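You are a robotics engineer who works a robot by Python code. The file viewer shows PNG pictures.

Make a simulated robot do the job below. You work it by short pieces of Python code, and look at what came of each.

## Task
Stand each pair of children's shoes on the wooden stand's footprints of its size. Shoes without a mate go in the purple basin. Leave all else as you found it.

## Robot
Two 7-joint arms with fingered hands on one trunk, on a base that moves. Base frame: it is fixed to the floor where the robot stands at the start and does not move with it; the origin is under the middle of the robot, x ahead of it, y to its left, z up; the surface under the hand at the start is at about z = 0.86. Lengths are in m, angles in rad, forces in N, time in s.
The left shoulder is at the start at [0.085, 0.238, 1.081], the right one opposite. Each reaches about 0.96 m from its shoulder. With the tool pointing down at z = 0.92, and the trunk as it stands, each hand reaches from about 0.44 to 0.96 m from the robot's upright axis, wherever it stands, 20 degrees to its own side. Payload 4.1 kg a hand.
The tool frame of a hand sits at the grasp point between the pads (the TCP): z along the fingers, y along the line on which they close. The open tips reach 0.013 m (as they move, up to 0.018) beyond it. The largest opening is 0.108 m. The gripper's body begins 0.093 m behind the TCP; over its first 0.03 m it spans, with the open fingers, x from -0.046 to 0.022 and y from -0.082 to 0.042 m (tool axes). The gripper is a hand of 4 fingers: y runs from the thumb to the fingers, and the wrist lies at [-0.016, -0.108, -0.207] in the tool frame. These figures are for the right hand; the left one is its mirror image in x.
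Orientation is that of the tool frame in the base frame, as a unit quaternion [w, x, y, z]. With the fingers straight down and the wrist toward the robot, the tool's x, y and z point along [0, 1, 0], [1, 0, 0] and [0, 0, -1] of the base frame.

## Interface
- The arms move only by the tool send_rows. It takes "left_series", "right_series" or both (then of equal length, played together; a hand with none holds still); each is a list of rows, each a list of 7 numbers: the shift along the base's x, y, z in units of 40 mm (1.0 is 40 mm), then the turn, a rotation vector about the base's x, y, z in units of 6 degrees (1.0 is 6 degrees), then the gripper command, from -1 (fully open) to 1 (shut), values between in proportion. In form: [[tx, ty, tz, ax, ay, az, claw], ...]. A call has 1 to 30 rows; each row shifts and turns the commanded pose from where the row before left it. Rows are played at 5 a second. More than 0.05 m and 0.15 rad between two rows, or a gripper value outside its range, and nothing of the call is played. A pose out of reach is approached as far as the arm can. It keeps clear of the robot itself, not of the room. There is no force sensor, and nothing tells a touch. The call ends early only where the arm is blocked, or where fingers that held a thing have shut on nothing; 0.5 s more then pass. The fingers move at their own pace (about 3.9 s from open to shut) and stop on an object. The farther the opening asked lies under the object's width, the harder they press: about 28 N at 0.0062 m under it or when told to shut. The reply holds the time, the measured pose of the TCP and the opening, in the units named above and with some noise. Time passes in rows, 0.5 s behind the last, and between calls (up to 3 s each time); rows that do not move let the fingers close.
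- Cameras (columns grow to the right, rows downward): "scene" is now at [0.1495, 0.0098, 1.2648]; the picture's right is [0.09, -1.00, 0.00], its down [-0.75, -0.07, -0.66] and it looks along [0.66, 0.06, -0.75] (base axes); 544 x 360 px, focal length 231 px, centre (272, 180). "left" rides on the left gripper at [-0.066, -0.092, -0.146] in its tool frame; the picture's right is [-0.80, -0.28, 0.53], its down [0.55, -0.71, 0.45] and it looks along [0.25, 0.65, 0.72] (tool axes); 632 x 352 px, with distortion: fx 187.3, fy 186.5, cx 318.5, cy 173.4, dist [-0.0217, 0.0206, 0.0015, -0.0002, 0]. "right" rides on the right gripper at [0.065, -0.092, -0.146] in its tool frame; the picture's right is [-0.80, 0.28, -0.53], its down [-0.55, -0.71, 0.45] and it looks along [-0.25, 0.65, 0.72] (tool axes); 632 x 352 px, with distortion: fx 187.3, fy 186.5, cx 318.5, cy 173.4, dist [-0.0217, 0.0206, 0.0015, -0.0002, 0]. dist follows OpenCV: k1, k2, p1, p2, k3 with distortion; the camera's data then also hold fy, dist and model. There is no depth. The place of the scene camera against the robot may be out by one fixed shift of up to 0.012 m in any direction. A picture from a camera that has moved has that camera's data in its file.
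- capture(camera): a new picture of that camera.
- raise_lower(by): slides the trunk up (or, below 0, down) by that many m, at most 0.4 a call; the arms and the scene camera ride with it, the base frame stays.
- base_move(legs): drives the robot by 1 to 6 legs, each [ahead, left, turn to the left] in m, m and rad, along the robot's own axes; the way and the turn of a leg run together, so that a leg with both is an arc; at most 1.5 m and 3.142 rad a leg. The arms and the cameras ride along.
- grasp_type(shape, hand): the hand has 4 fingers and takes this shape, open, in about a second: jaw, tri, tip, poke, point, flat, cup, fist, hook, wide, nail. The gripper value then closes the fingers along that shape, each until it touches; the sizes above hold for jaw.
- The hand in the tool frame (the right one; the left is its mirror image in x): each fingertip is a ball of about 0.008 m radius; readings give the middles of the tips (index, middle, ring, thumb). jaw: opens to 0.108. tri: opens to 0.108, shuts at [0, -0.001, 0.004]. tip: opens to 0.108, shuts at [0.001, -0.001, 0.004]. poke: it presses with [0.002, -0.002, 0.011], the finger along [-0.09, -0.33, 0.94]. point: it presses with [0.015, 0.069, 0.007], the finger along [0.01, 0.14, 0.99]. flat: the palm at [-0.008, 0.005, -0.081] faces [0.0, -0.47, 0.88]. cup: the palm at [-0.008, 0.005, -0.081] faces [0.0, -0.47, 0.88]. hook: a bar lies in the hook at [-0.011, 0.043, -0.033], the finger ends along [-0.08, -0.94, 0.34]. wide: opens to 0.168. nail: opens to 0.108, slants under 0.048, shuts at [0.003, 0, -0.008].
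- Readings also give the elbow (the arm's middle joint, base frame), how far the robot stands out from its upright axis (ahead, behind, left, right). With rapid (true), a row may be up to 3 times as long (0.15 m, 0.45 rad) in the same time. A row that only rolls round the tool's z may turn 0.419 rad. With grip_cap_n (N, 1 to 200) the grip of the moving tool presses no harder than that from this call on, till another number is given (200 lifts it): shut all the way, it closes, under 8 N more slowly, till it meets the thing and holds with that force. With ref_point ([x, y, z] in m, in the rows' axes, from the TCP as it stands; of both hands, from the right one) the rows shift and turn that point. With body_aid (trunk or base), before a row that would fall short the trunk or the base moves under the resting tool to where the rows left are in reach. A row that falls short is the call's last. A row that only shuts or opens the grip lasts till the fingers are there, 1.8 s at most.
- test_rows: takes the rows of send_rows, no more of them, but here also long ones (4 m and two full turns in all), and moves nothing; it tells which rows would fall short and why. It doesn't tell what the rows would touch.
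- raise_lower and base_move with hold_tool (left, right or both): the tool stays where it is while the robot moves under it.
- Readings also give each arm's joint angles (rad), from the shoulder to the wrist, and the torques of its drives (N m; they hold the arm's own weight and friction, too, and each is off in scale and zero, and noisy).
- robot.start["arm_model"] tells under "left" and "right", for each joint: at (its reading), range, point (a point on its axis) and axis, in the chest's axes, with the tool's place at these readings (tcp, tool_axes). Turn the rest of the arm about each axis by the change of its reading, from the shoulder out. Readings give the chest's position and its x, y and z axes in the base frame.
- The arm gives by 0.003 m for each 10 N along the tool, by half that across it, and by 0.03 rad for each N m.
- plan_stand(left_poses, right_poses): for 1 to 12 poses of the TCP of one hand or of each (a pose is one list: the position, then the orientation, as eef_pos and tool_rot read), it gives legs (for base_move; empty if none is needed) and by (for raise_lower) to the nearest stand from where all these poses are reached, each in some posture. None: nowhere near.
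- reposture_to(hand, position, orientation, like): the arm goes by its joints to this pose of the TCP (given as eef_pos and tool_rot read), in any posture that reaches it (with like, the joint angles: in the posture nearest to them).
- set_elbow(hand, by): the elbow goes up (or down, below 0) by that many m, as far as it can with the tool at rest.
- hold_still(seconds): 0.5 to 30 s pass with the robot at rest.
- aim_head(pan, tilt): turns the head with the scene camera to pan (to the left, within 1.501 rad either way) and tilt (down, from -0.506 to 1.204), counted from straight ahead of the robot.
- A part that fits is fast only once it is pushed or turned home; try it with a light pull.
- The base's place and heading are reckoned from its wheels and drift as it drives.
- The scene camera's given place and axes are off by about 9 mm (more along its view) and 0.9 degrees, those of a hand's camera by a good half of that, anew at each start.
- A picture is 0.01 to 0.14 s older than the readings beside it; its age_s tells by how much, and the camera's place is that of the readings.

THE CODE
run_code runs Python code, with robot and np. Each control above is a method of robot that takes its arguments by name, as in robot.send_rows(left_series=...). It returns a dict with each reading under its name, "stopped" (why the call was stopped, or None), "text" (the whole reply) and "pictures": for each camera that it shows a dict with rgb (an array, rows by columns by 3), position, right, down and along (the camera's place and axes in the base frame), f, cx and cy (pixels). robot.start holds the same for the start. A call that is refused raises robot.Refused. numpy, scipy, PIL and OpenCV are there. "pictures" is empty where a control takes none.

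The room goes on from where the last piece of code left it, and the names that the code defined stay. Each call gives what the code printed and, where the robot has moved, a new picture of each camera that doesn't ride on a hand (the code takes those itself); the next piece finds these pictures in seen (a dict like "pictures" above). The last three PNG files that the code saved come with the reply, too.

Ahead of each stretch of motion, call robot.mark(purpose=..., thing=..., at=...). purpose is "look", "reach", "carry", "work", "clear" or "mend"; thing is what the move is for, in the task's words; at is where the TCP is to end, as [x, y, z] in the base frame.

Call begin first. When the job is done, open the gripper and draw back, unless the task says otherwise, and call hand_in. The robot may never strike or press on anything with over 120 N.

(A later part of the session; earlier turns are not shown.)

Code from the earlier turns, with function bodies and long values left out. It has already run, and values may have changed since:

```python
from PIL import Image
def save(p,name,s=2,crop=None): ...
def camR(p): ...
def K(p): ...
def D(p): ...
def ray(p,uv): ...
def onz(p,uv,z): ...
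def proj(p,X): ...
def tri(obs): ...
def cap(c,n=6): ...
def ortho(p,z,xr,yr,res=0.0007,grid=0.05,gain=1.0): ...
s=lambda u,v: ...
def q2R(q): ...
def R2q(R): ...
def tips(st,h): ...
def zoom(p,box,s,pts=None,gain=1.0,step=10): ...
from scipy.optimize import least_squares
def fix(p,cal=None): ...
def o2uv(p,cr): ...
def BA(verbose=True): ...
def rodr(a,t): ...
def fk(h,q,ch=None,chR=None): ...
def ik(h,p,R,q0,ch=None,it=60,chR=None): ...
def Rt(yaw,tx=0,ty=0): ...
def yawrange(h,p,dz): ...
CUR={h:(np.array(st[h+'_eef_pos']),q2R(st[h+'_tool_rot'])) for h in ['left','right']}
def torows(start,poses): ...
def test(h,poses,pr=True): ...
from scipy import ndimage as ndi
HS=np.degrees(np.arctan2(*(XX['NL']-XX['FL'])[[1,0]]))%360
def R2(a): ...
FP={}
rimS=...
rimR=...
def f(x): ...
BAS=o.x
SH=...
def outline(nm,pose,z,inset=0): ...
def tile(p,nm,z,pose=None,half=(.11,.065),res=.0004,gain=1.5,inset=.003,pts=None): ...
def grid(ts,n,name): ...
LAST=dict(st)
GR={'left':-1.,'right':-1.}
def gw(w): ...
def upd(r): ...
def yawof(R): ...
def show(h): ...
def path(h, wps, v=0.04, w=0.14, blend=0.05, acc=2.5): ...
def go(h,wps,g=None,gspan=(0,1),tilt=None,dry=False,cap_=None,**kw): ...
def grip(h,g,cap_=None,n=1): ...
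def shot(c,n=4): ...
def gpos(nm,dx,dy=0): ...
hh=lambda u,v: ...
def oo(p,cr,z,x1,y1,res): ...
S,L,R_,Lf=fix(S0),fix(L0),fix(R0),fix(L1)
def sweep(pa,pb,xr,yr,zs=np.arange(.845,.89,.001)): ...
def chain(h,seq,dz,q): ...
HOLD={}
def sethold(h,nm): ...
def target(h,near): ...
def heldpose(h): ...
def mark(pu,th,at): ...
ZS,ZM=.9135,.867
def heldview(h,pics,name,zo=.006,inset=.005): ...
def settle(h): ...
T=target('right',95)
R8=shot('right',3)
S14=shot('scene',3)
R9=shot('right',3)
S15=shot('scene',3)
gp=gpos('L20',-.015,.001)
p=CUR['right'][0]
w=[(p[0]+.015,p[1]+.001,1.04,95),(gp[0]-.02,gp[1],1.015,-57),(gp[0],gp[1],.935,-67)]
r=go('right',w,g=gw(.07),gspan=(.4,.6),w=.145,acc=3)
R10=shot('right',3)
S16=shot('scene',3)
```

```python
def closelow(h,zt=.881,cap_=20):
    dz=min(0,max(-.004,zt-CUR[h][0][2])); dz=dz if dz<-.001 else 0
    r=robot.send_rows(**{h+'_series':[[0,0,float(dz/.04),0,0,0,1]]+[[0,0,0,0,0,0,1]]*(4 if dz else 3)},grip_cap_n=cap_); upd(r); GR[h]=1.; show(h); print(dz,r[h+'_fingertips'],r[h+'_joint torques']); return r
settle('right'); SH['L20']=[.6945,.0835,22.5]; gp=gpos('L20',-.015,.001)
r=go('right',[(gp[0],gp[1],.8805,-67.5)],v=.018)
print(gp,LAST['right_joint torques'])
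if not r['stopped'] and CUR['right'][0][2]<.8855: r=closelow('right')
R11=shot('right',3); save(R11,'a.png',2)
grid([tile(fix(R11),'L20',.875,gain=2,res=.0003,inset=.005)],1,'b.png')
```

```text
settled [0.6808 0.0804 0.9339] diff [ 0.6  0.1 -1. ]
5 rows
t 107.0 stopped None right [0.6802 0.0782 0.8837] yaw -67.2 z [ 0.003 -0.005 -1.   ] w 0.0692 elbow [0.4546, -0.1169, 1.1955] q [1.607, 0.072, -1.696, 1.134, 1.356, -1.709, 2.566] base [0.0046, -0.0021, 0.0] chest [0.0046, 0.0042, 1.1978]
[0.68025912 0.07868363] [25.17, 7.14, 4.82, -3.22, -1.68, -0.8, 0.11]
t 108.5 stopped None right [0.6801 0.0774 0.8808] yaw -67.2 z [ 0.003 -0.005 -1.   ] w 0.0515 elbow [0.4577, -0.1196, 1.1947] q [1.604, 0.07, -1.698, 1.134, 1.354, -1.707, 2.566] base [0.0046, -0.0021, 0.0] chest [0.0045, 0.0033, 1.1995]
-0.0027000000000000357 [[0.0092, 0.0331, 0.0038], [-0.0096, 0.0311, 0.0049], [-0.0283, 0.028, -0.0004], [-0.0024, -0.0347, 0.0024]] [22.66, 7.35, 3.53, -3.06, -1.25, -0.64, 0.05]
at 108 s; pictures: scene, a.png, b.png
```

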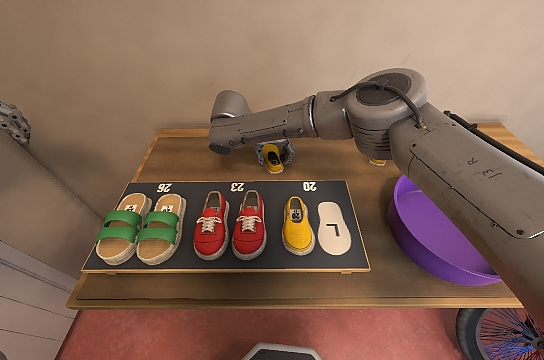

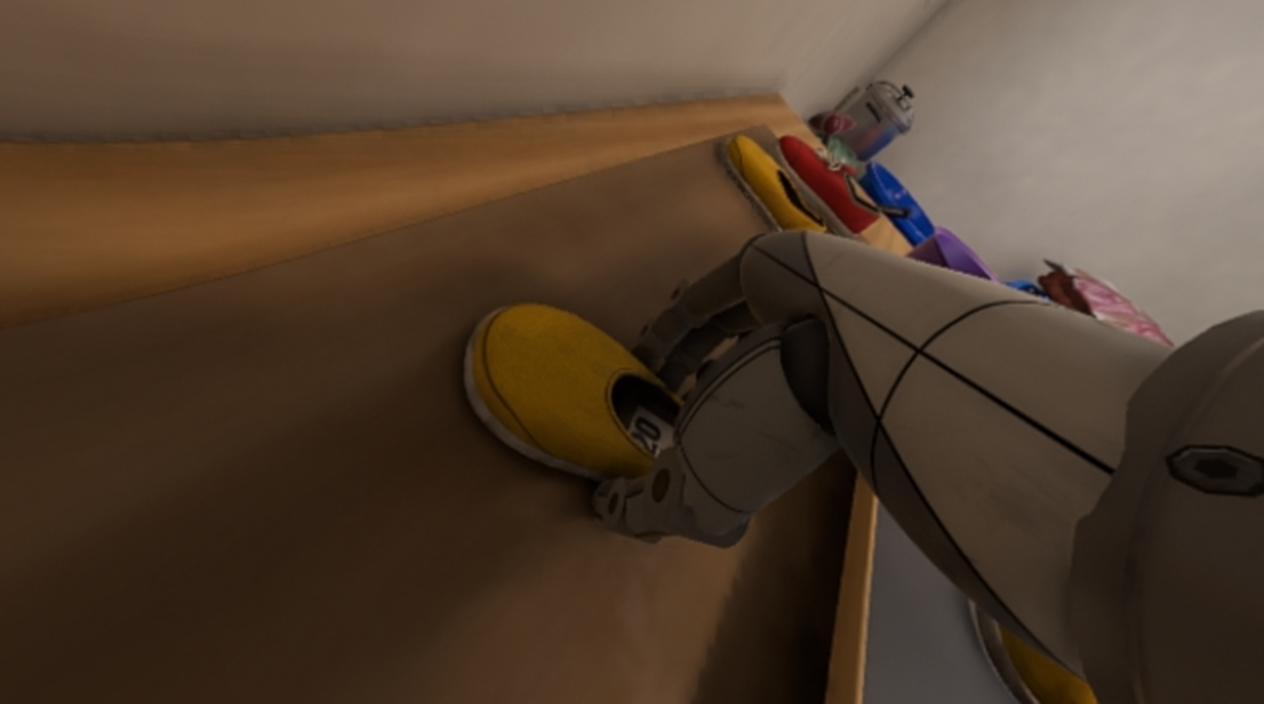

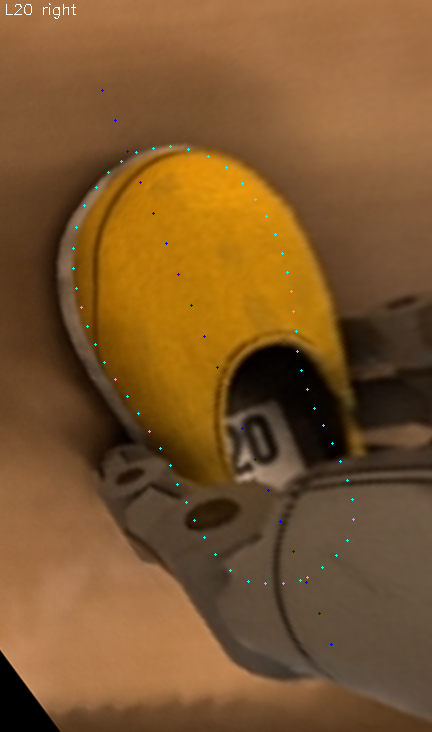

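```python
r=grip('right',1.,n=3)
settle('right')
sethold('right','L20'); T=target('right',95); print(HOLD['right'],T)
mark('carry','yellow shoe, size 20, left',T)
p=CUR['right'][0]
w=[(p[0],p[1],1.015,-67.3),(T[0]+.005,T[1]-.004,1.02,T[3]),(T[0],T[1]-.002,T[2]+.04,T[3])]
go('right',w,v=.03,w=.147,acc=4.5,blend=.05,dry=True)
r=go('right',w,v=.03,w=.147,acc=4.5,blend=.05)
R12=shot('right',3);S17=shot('scene',3); save(R12,'a.png',2); heldview('right',[R12,S17],'c.png',zo=.007,inset=.005)
Image.fromarray(zoom(S17,(240,150,400,280),7,gain=1.2)).save('b.png'); print(LAST['right_fingertips'])
```

```text
t 109.6 stopped None right [0.68   0.0773 0.8808] yaw -67.2 z [ 0.005 -0.003 -1.   ] w 0.0468 elbow [0.4577, -0.1196, 1.1947] q [1.604, 0.07, -1.696, 1.134, 1.354, -1.707, 2.567] base [0.0046, -0.0021, 0.0] chest [0.0043, 0.0034, 1.1995]
[[0.0087, 0.0318, 0.0046], [-0.0092, 0.0304, 0.0037], [-0.0279, 0.0265, -0.0004], [-0.0032, -0.0329, 0.0036]]
settled [0.6801 0.0765 0.8805] diff [ 0.1 -0.8 -0.3]
{'nm': 'L20', 'off': array([-0.01600962, -0.00098827]), 'dyaw': np.float64(-89.55508403977527), 'dz': np.float64(0.013495927679895381)} [ 4.48476933e-01 -7.80340984e-02  9.26995928e-01  9.52538692e+01]
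28 rows: every row is in reach
28 rows
t 115.7 stopped None right [ 0.4497 -0.0806  0.9662] yaw 94.5 z [ 0.  0. -1.] w 0.0456 elbow [0.3703, -0.458, 1.3561] q [1.82, 1.117, -1.946, 2.398, 1.714, -0.377, -0.23] base [0.0046, -0.0021, 0.0] chest [0.0035, 0.0016, 1.1993]
held [ 4.338000e-01 -8.270000e-02  1.840264e+02] 0.9527 foot [ 0.4326 -0.0804]
[[0.0087, 0.0318, 0.0046], [-0.0092, 0.0304, 0.0037], [-0.028, 0.0264, 0.0008], [-0.0032, -0.0329, 0.0036]]
at 116 s; pictures: scene, a.png, c.png, b.png
```

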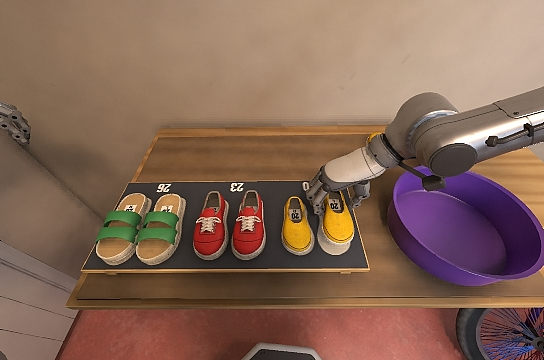

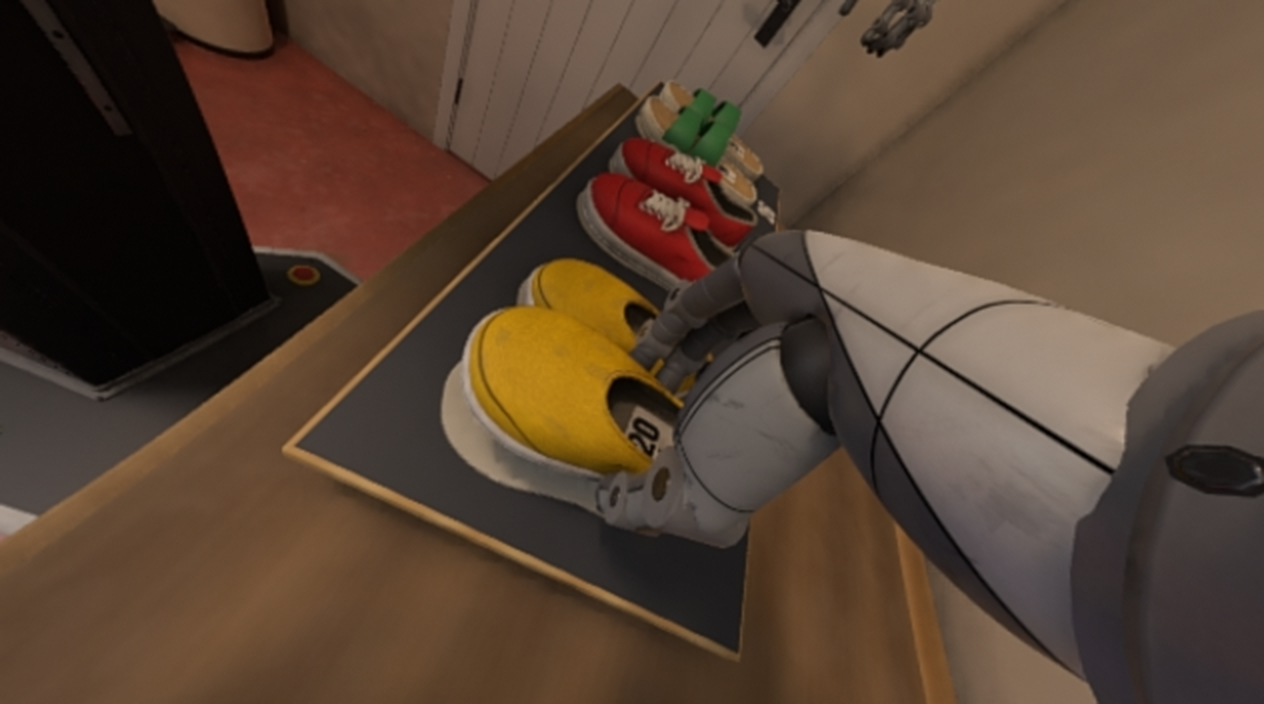

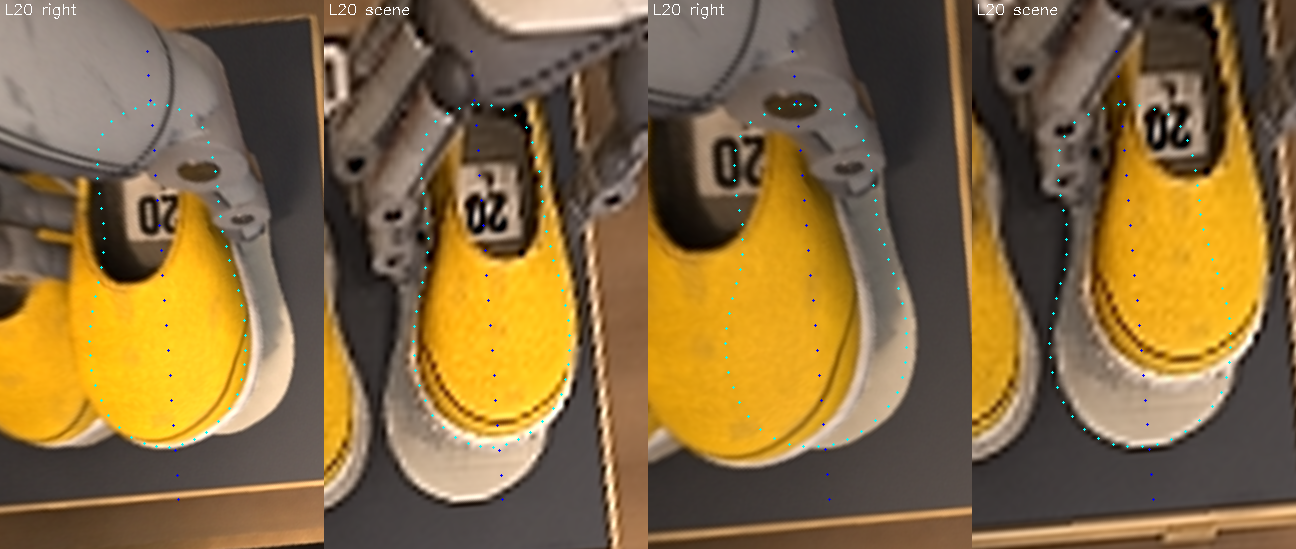

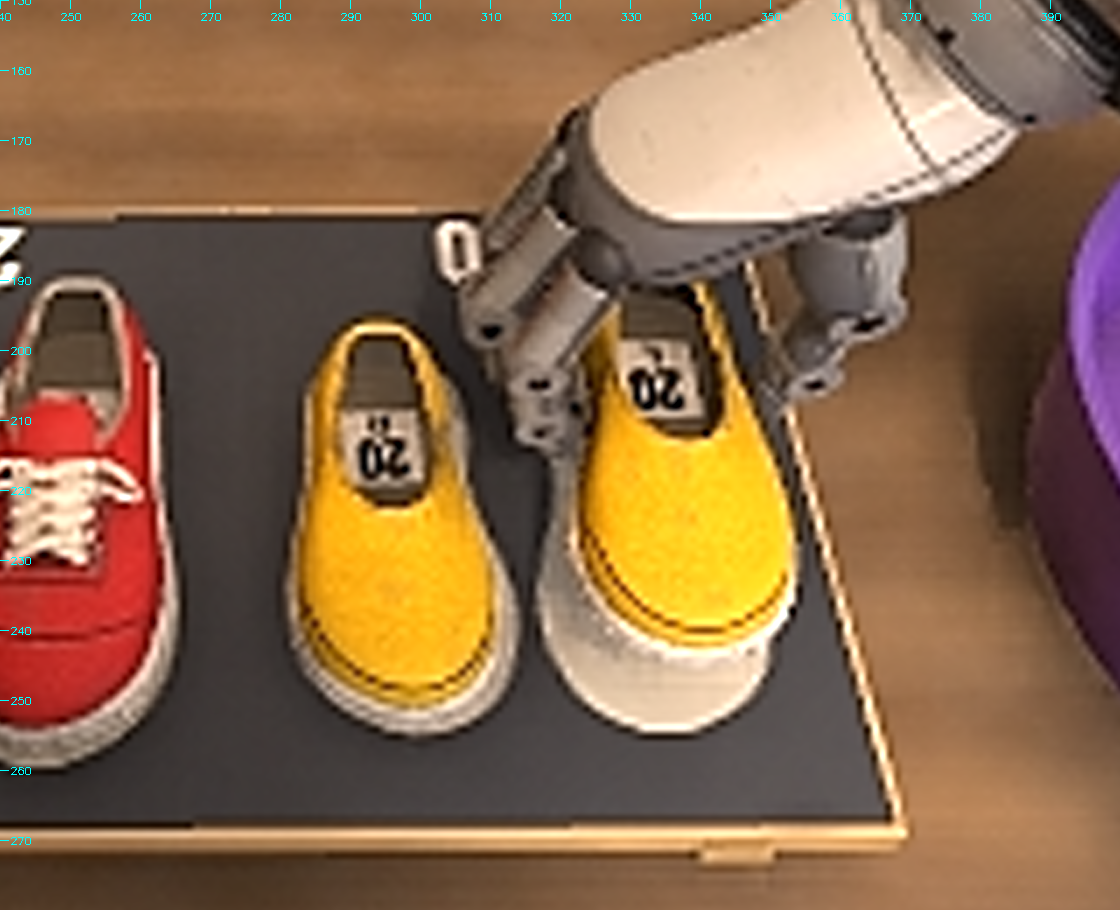

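```python
settle('right')
r=go('right',[(T[0],T[1]-.0015,T[2],T[3])],v=.016)
print(LAST['right_joint torques'])
if not r['stopped'] and CUR['right'][0][2]<T[2]+.004:
    mark('clear','yellow shoe, size 20, left',[T[0]+.012,T[1],1.02])
    r=grip('right',gw(.065))
    SH['Y']=[.761,-.264,-12.5]; gp=gpos('Y',-.024,.0015); p=CUR['right'][0]
    mark('reach','yellow shoe without a mate, size 23',[*gp,.881])
    r=go('right',[(p[0]+.012,p[1]+.001,1.02,95),(gp[0],gp[1],1.02,77.5),(gp[0],gp[1],.945,77.5)],g=gw(.074),gspan=(.45,.7),acc=3.5)
R13=shot('right',3);S18=shot('scene',3); save(R13,'a.png',2)
grid([tile(fix(R13),'Y',.875,gain=1.8,inset=.005,res=.0003),tile(fix(S18),'Y',.873,gain=1.1,inset=.005,res=.0003),tile(fix(S18),'L20',ZS,np.r_[FP['L20'],HS],gain=1.,inset=0,res=.0003)],3,'b.png')
```

```text
settled [ 0.4489 -0.081   0.9668] diff [-0.8 -0.4  0.6]
5 rows
t 117.2 stopped None right [ 0.448  -0.0782  0.926 ] yaw 95.5 z [ 0.002 -0.004 -1.   ] w 0.0456 elbow [0.3846, -0.4559, 1.3338] q [1.752, 1.063, -2.014, 2.379, 1.501, -0.316, -0.126] base [0.0046, -0.0021, 0.0] chest [0.0031, 0.0016, 1.1994]
[17.83, 3.42, 5.06, -1.07, -0.81, 0.43, -0.07]
t 119.3 stopped None right [ 0.4475 -0.0781  0.9273] yaw 95.5 z [ 0.002 -0.002 -1.   ] w 0.066 elbow [0.3849, -0.4517, 1.3322] q [1.751, 1.065, -2.016, 2.379, 1.497, -0.312, -0.126] base [0.0046, -0.0021, 0.0] chest [0.0035, 0.0017, 1.1993]
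[[0.0095, 0.0417, 0.0053], [-0.0088, 0.0412, 0.0046], [-0.0279, 0.0411, -0.0005], [-0.0038, -0.0408, 0.003]]
15 rows
t 122.9 stopped None right [ 0.736  -0.2595  0.9432] yaw 77.6 z [ 0.002 -0.    -1.   ] w 0.0731 elbow [0.4062, -0.4512, 1.2545] q [1.47, 0.981, -1.546, 1.234, 2.342, -0.967, -1.079] base [0.0046, -0.0021, 0.0] chest [0.0047, 0.0013, 1.1988]
at 123 s; pictures: scene, a.png, b.png
```

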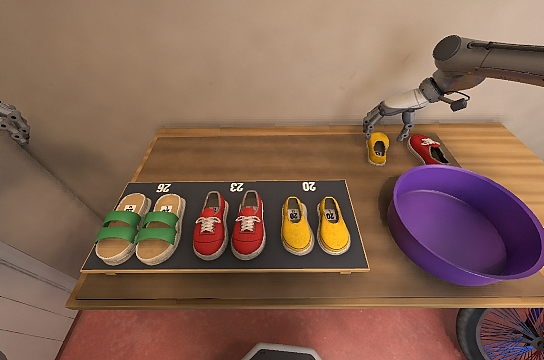

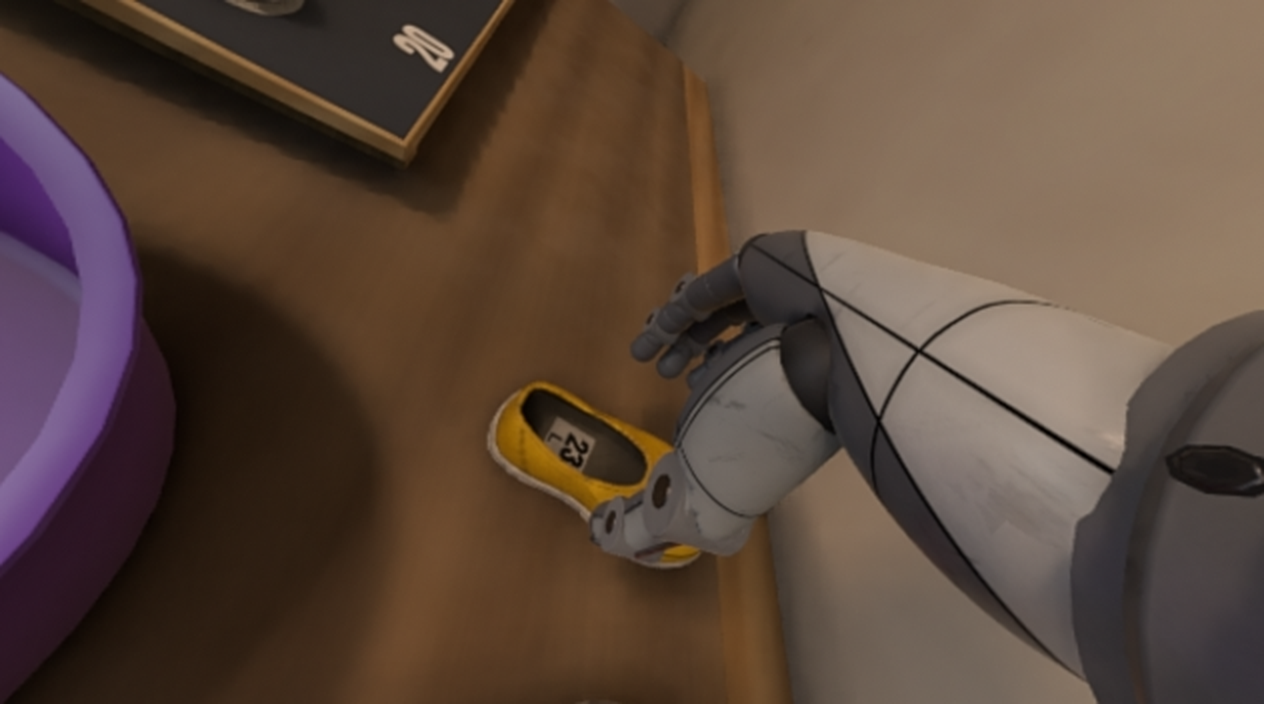

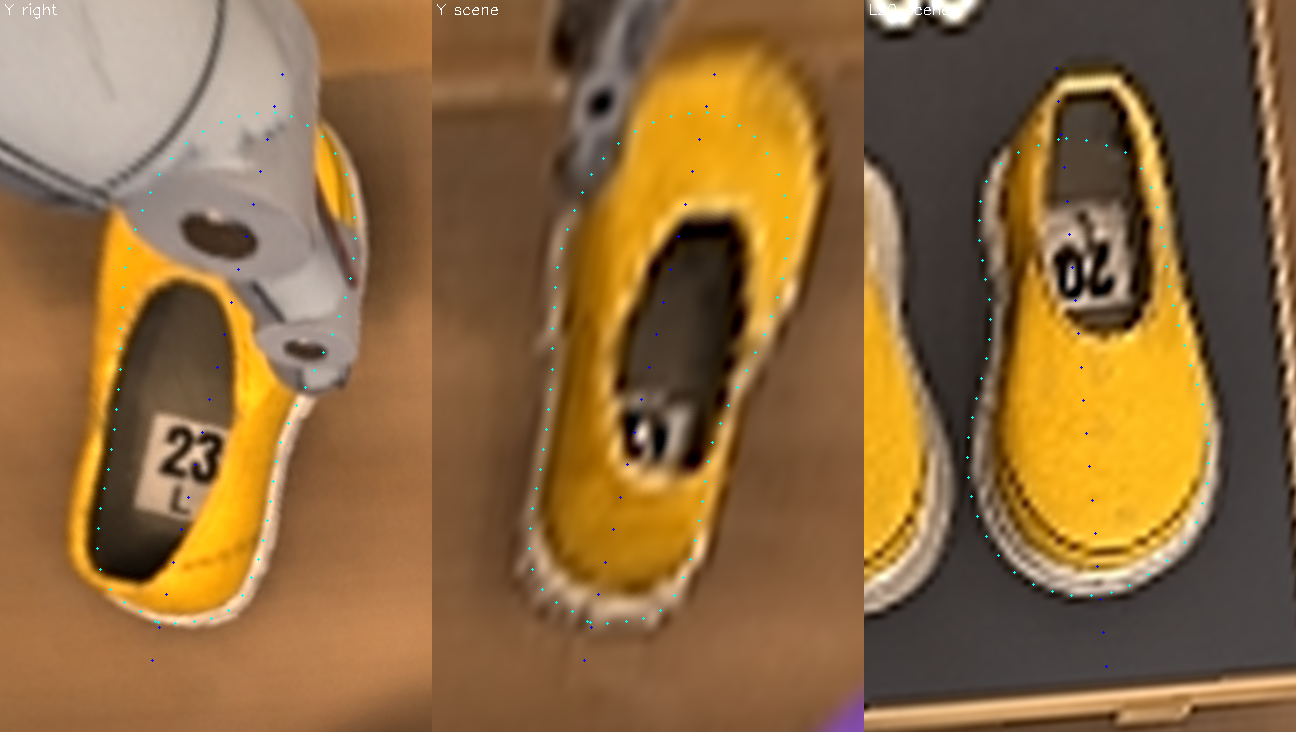

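```python
settle('right'); SH['Y']=[.7605,-.265,-12.5]; gp=gpos('Y',-.022,.002)
r=go('right',[(gp[0],gp[1],.880,77.5)],v=.02)
print(gp,LAST['right_joint torques'])
def closelow(h,zt=.881,cap_=20):
    dz=min(0,max(-.004,zt-CUR[h][0][2])); dz=dz if dz<-.001 else 0
    r=robot.send_rows(**{h+'_series':[[0,0,float(dz/.04),0,0,0,1]]+[[0,0,0,0,0,0,1]]*(9 if dz else 3)},grip_cap_n=cap_); upd(r); GR[h]=1.; show(h); print(dz,r[h+'_fingertips'],r[h+'_joint torques']); return r
if not r['stopped'] and CUR['right'][0][2]<.8855: r=closelow('right')
R14=shot('right',3); save(R14,'a.png',2)
def purple(p):
    a=np.asarray(p['rgb'],float); m=(a[...,2]>a[...,1]*1.15+3)&(a[...,0]>a[...,1]*1.1)
    lab,n=ndi.label(ndi.binary_opening(m)); return ndi.binary_fill_holes(lab==np.argmax(np.bincount(lab.ravel())[1:])+1)
rim2=[np.array([u/2-.25,v/2-.25]) for u,v in [(2,74),(50,118),(92,165),(128,225),(141,290),(135,350)]]
def f(x): return np.r_[np.linalg.norm(onz(S,np.array(rimS[:6]),x[3])[:,:2]-x[:2],axis=1)-x[2],np.linalg.norm(onz(S,np.array(rimS[6:]),x[3])[:,:2]-x[:2],axis=1)-x[2]+.002,np.linalg.norm(onz(R_,np.array(rimR),x[3])[:,:2]-x[:2],axis=1)-x[2],np.linalg.norm(onz(fix(R13),np.array(rim2),x[3])[:,:2]-x[:2],axis=1)-x[2]]
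o=least_squares(f,BAS);print(o.x,o.fun.round(4)); BAS=o.x
Image.fromarray(np.hstack([ortho(fix(S18),z,(0.28,0.66),(-0.56,-.18),.0005,grid=.05,gain=1.5) for z in (.871,BAS[3])])).save('b.png')
```

```text
settled [ 0.7371 -0.2582  0.9427] diff [ 1.1  1.3 -0.5]
6 rows
t 124.4 stopped None right [ 0.7407 -0.2584  0.8818] yaw 77.3 z [-0.    -0.002 -1.   ] w 0.073 elbow [0.4166, -0.438, 1.2143] q [1.386, 0.913, -1.546, 1.152, 2.339, -0.923, -1.143] base [0.0046, -0.0021, 0.0] chest [0.0049, 0.0015, 1.1977]
[ 0.73945437 -0.25828574] [25.36, 8.84, 6.0, -3.34, -0.3, 0.33, 0.06]
t 126.9 stopped None right [ 0.7405 -0.2586  0.8823] yaw 77.3 z [-0.    -0.004 -1.   ] w 0.0503 elbow [0.4164, -0.4346, 1.217] q [1.388, 0.913, -1.548, 1.152, 2.337, -0.923, -1.143] base [0.0046, -0.0021, 0.0] chest [0.0045, 0.0016, 1.1977]
0 [[0.0091, 0.0312, 0.0035], [-0.0102, 0.0343, 0.0045], [-0.0291, 0.0333, -0.0002], [-0.0029, -0.0358, 0.0034]] [24.41, 7.43, 6.07, -2.83, -0.33, 0.29, 0.01]
[ 0.45939539 -0.35999814  0.14747576  0.96131435] [-0.0023  0.0015 -0.0003  0.0002  0.0013  0.0011  0.0007  0.0023  0.0007
  0.0011 -0.0026 -0.0006  0.0011  0.0009  0.0001  0.     -0.0002 -0.0028
 -0.002  -0.0016 -0.0008  0.0003  0.0008  0.0012]
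at 127 s; pictures: scene, a.png, b.png
```

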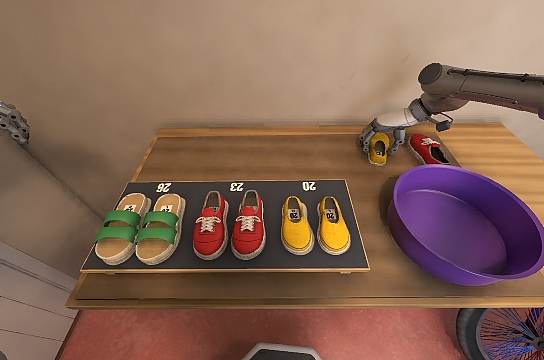

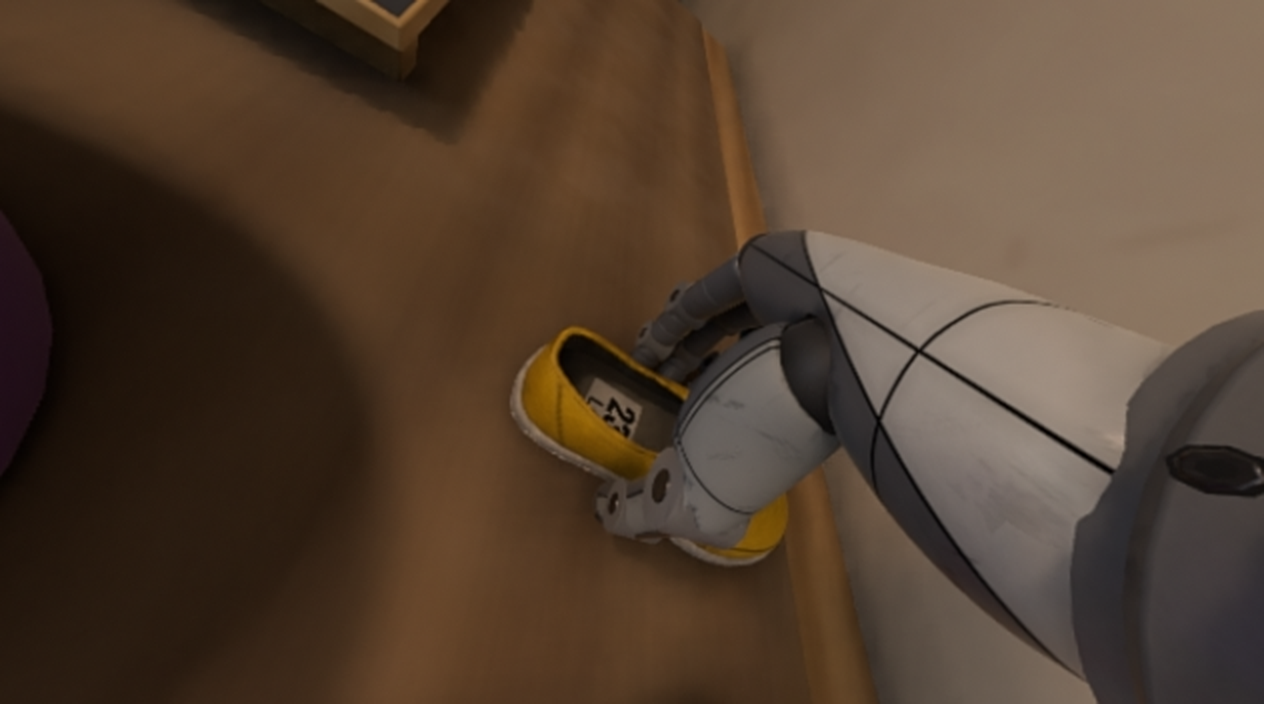

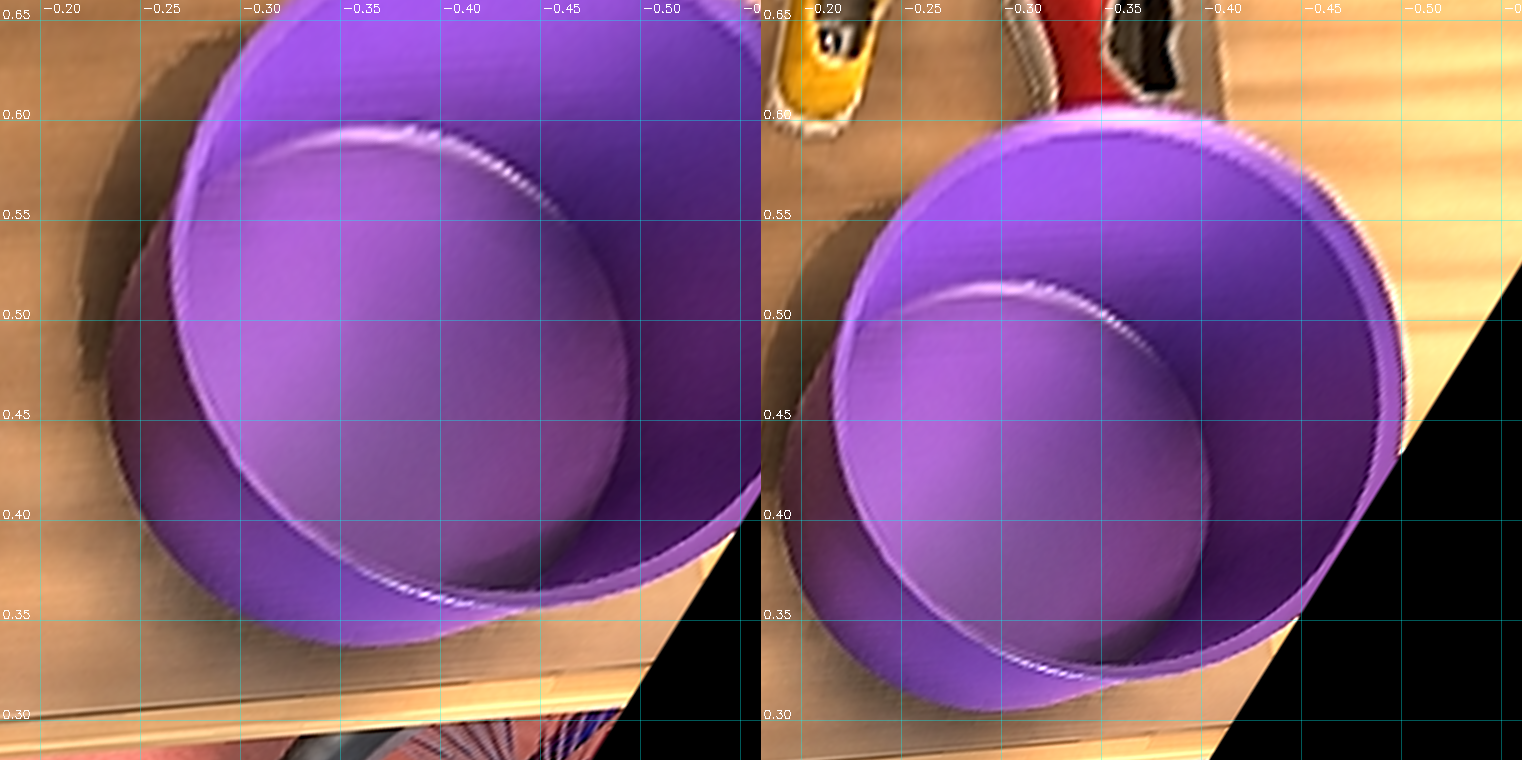

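```python
settle('right'); sethold('right','Y'); print(HOLD['right'])
T=np.array([.443,-.319,.876+HOLD['right']['dz'],88])
mark('carry','yellow shoe without a mate, size 23',T)
p=CUR['right'][0]
w=[(p[0],p[1],1.015,77.3),(T[0],T[1],1.015,T[3]),(T[0],T[1],T[2]+.025,T[3])]
go('right',w,v=.03,acc=4.5,blend=.04,dry=True)
r=go('right',w,v=.03,acc=4.5,blend=.04)
print(LAST['right_joint torques'])
R15=shot('right',3);S19=shot('scene',3); save(R15,'a.png',2)
Image.fromarray(np.hstack([ortho(fix(p),.876,(0.28,0.66),(-0.56,-.18),.0005,grid=.05,gain=1.7) for p in (R15,S19)])).save('b.png')
```

```text
settled [ 0.7403 -0.2594  0.8817] diff [-0.2 -0.8 -0.6]
{'nm': 'Y', 'off': array([-0.02090596,  0.00110239]), 'dyaw': np.float64(89.7702953196648), 'dz': np.float64(0.014703896251869963)}
21 rows: every row is in reach
21 rows
t 131.6 stopped None right [ 0.4449 -0.3185  0.9166] yaw 88.1 z [-0.008  0.008 -1.   ] w 0.0501 elbow [0.2107, -0.5889, 1.3083] q [1.443, 1.627, -1.756, 2.239, 2.194, -0.679, -1.084] base [0.0046, -0.0021, 0.0] chest [0.0023, -0.0004, 1.1994]
[13.95, 5.54, 5.94, -2.0, -0.33, 0.31, 0.04]
at 132 s; pictures: scene, a.png, b.png
```

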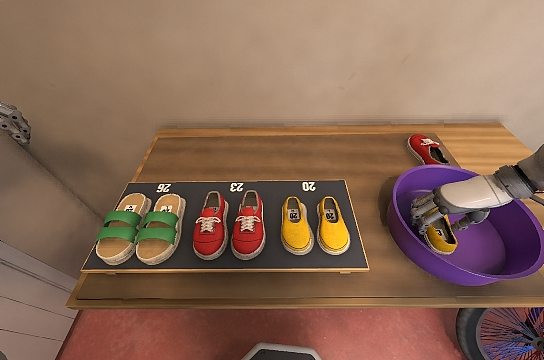

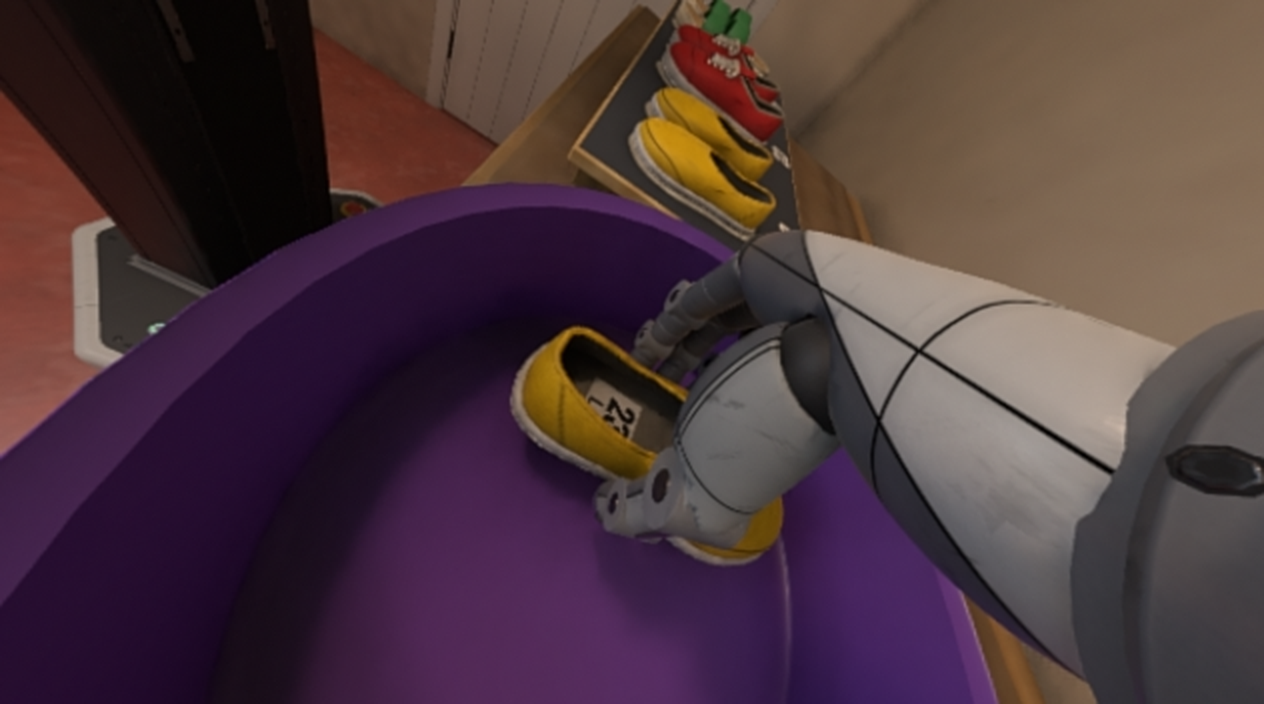

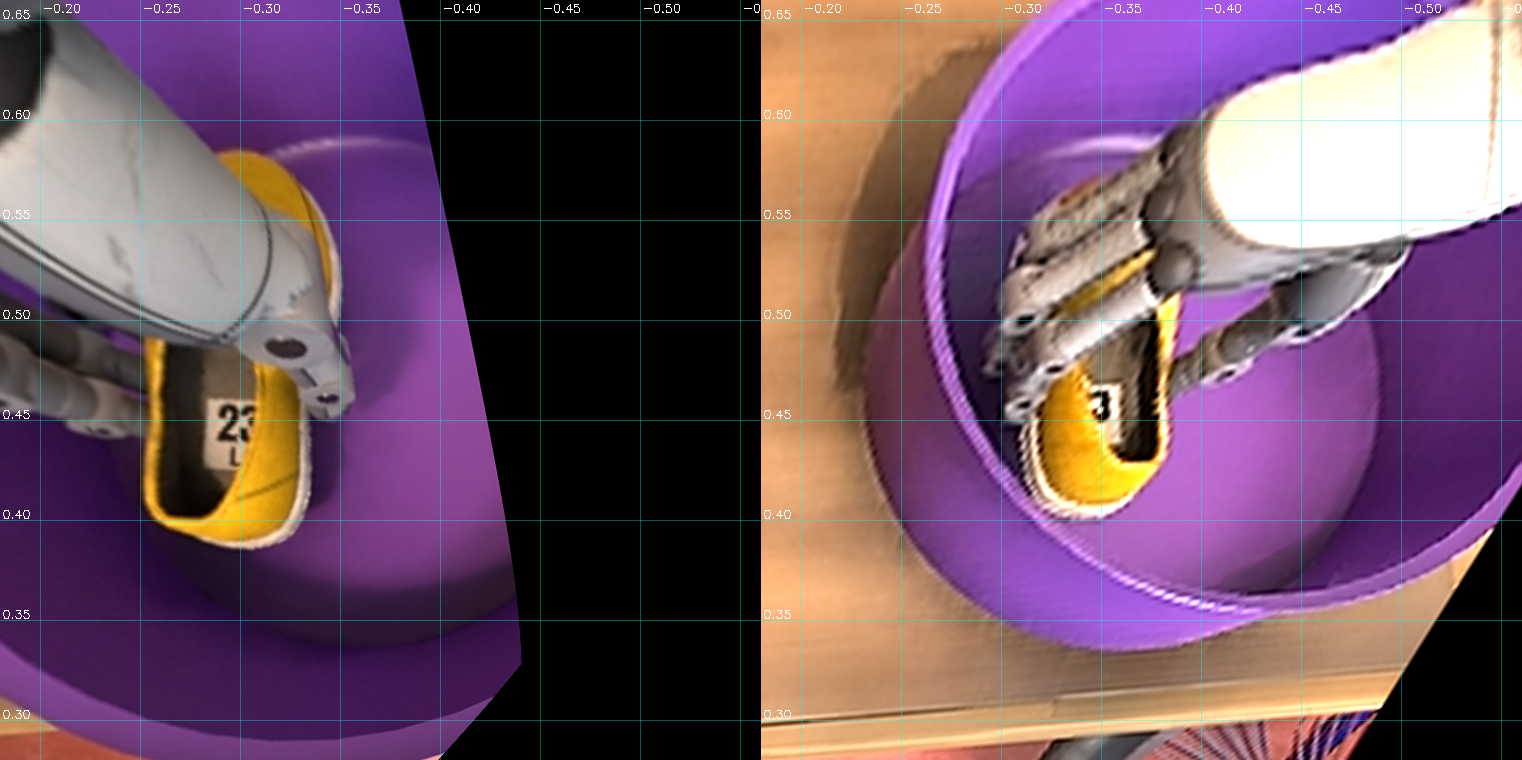

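```python
settle('right')
r=go('right',[(T[0],T[1],.8885,T[3])],v=.012)
print(LAST['right_joint torques'])
R16=shot('right',2)
if not r['stopped']:
    mark('clear','yellow shoe without a mate, size 23',[T[0],T[1],1.02])
    r=grip('right',gw(.068)); R17=shot('right',2)
    gp=gpos('X',-.024,-.002); p=CUR['right'][0]
    mark('reach','red shoe without a mate',[*gp,.881])
    r=go('right',[(p[0],p[1],1.025,88),(.70,-.345,1.0,96)],g=gw(.088),gspan=(.45,.9),acc=3.5)
R18=shot('right',3);S20=shot('scene',3); save(R18,'a.png',2)
grid([tile(fix(R18),'X',.878,gain=2.2,inset=.001,res=.0003),tile(fix(S20),'X',.873,gain=1.1,inset=.001,res=.0003)],2,'b.png')
Image.fromarray(np.hstack([zoom(p,(230,130,410,300),4,gain=1.8) for p in (R16,R17)])).save('c.png')
```

```text
settled [ 0.443  -0.3177  0.9144] diff [-1.9  0.8 -2.2]
5 rows
t 133.3 stopped None right [ 0.444  -0.3188  0.8884] yaw 87.9 z [ 0.006 -0.    -1.   ] w 0.0502 elbow [0.2201, -0.5885, 1.2936] q [1.393, 1.597, -1.777, 2.232, 2.135, -0.618, -1.087] base [0.0046, -0.0021, 0.0] chest [0.0023, -0.0004, 1.1994]
[13.71, 6.15, 5.7, -0.82, -0.37, 0.41, 0.02]
t 134.6 stopped None right [ 0.4441 -0.3186  0.8888] yaw 88.2 z [ 0.006  0.002 -1.   ] w 0.0675 elbow [0.2201, -0.5885, 1.2936] q [1.393, 1.599, -1.775, 2.234, 2.135, -0.618, -1.087] base [0.0046, -0.0021, 0.0] chest [0.0023, -0.0003, 1.1994]
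[[0.0086, 0.0424, 0.0043], [-0.0093, 0.0407, 0.0045], [-0.0267, 0.043, 0.0007], [-0.0043, -0.0419, 0.0026]]
13 rows
t 137.7 stopped None right [ 0.698  -0.3432  1.0007] yaw 95.7 z [-0.006 -0.002 -1.   ] w 0.0886 elbow [0.3865, -0.4728, 1.2728] q [1.497, 1.073, -1.496, 1.108, 2.442, -1.361, -1.452] base [0.0046, -0.0021, 0.0] chest [0.0048, -0.0002, 1.2006]
at 138 s; pictures: scene, a.png, b.png, c.png
```

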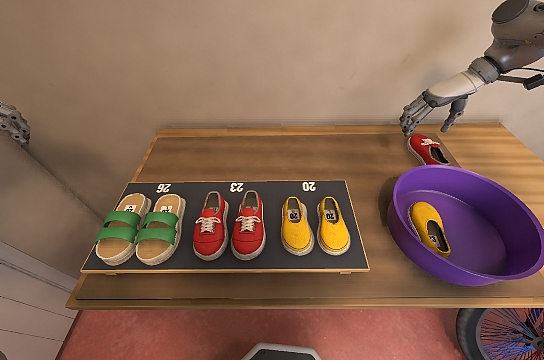

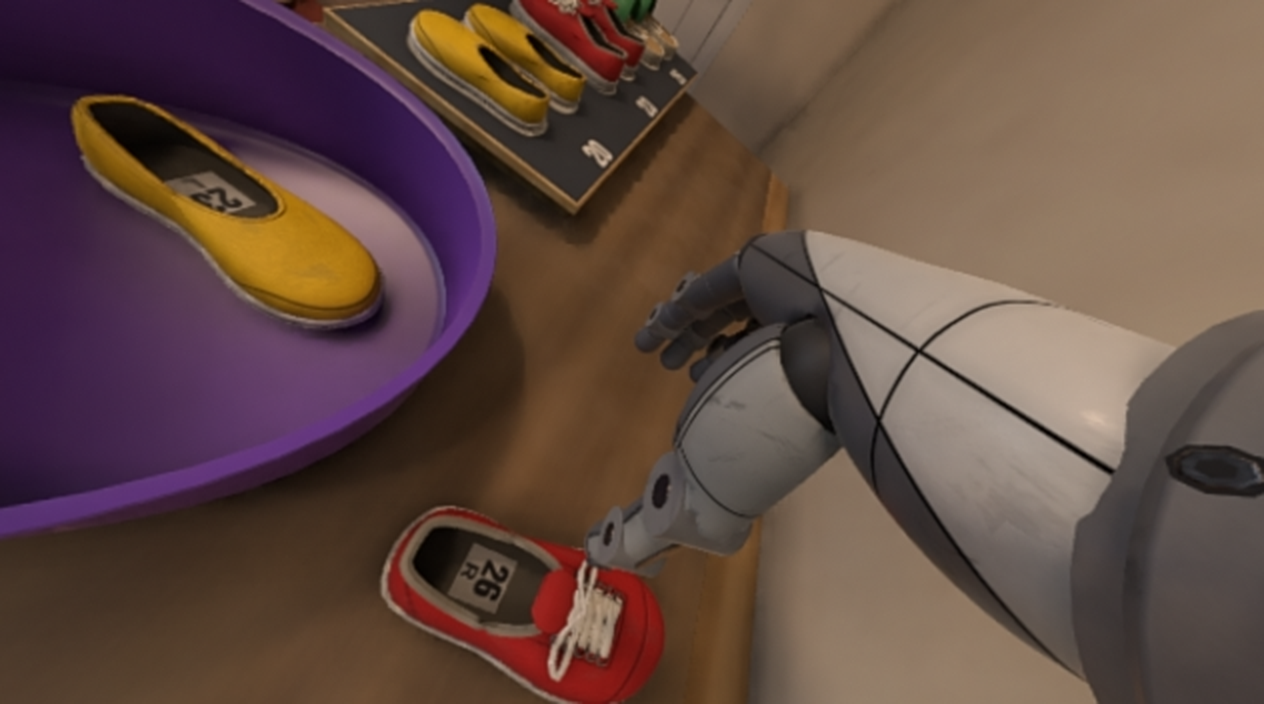

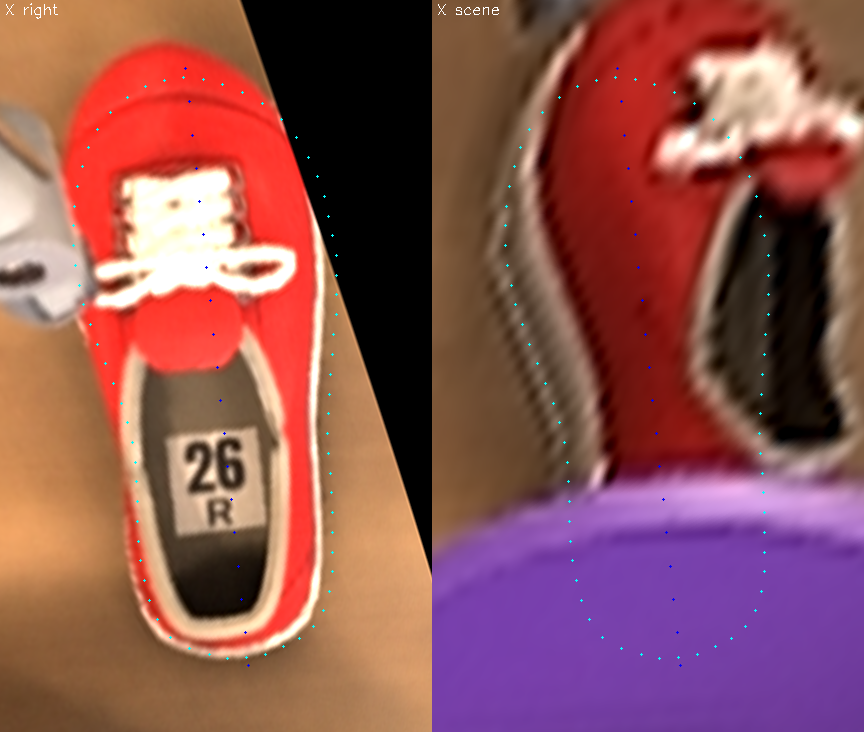

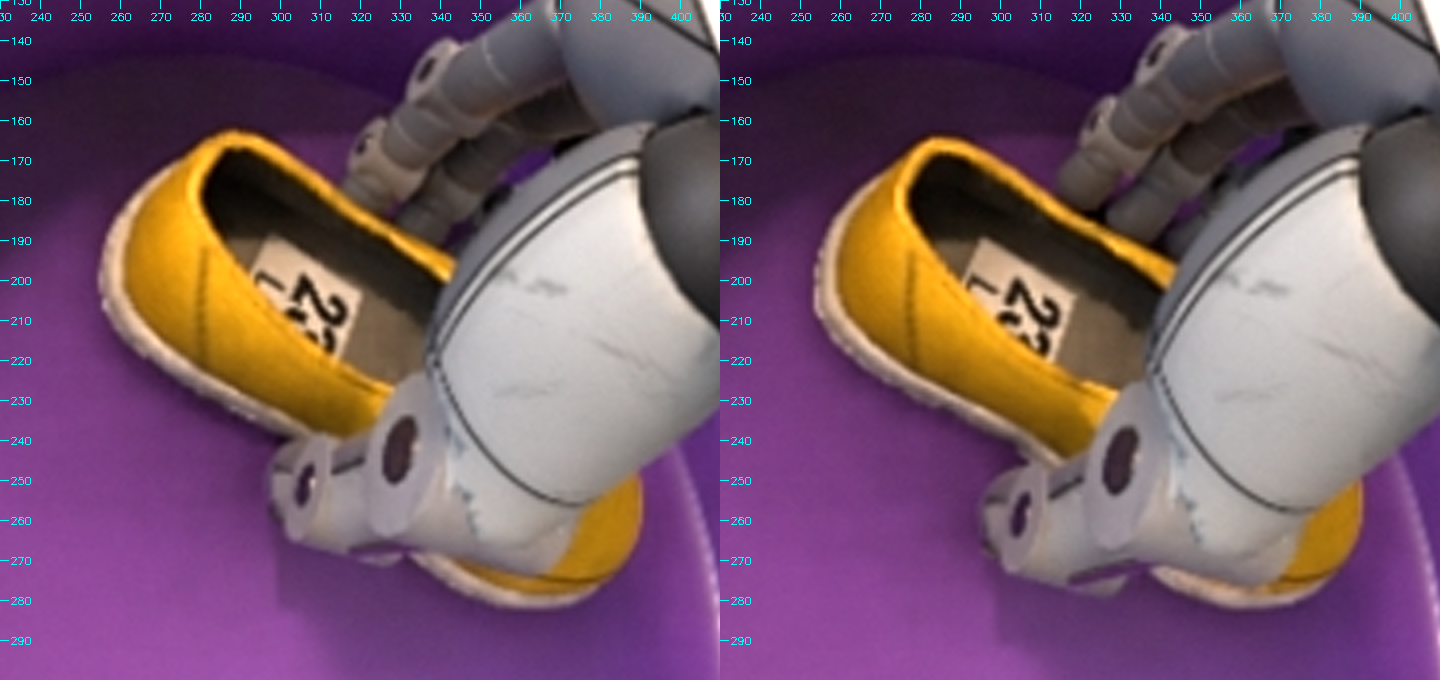

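```python
settle('right'); SH['X']=[.734,-.4105,7.5]; gp=gpos('X',-.022,-.0015)
mark('reach','red shoe without a mate, size 26',[*gp,.881])
w=[(gp[0],gp[1],.985,97.5),(gp[0],gp[1],.881,97.5)]
go('right',w,v=.028,blend=.03,dry=True)
r=go('right',w,v=.028,blend=.03,g=gw(.086))
print(gp,LAST['right_joint torques'])
if not r['stopped'] and CUR['right'][0][2]<.887: r=closelow('right',zt=.882)
R19=shot('right',3); save(R19,'a.png',2)
grid([tile(fix(R19),'X',.878,gain=2,inset=.002,res=.0003)],1,'b.png')
```

```text
settled [ 0.6985 -0.3437  0.9995] diff [ 0.5 -0.5 -1.2]
9 rows: every row is in reach
9 rows
t 140.6 stopped None right [ 0.7147 -0.4161  0.8837] yaw 97.6 z [ 0.002  0.    -1.   ] w 0.087 elbow [0.4261, -0.4173, 1.1844] q [1.307, 0.827, -1.428, 0.524, 2.386, -1.539, -1.84] base [0.0046, -0.0021, 0.0] chest [0.0048, 0.0015, 1.202]
[ 0.712384   -0.41485874] [26.95, 9.74, 2.94, -3.33, 0.02, -0.37, 0.03]
t 143.8 stopped None right [ 0.712  -0.4153  0.8824] yaw 97.5 z [ 0.002 -0.002 -1.   ] w 0.0555 elbow [0.4246, -0.4238, 1.1898] q [1.306, 0.838, -1.431, 0.55, 2.389, -1.525, -1.831] base [0.0046, -0.0021, 0.0] chest [0.0047, 0.0014, 1.202]
-0.0017000000000000348 [[0.0092, 0.0353, 0.0037], [-0.0096, 0.0379, 0.0034], [-0.0272, 0.0404, 0.0013], [-0.0047, -0.0365, 0.0035]] [24.53, 7.83, 2.47, -2.03, 0.37, -0.52, -0.03]
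at 144 s; pictures: scene, a.png, b.png
```

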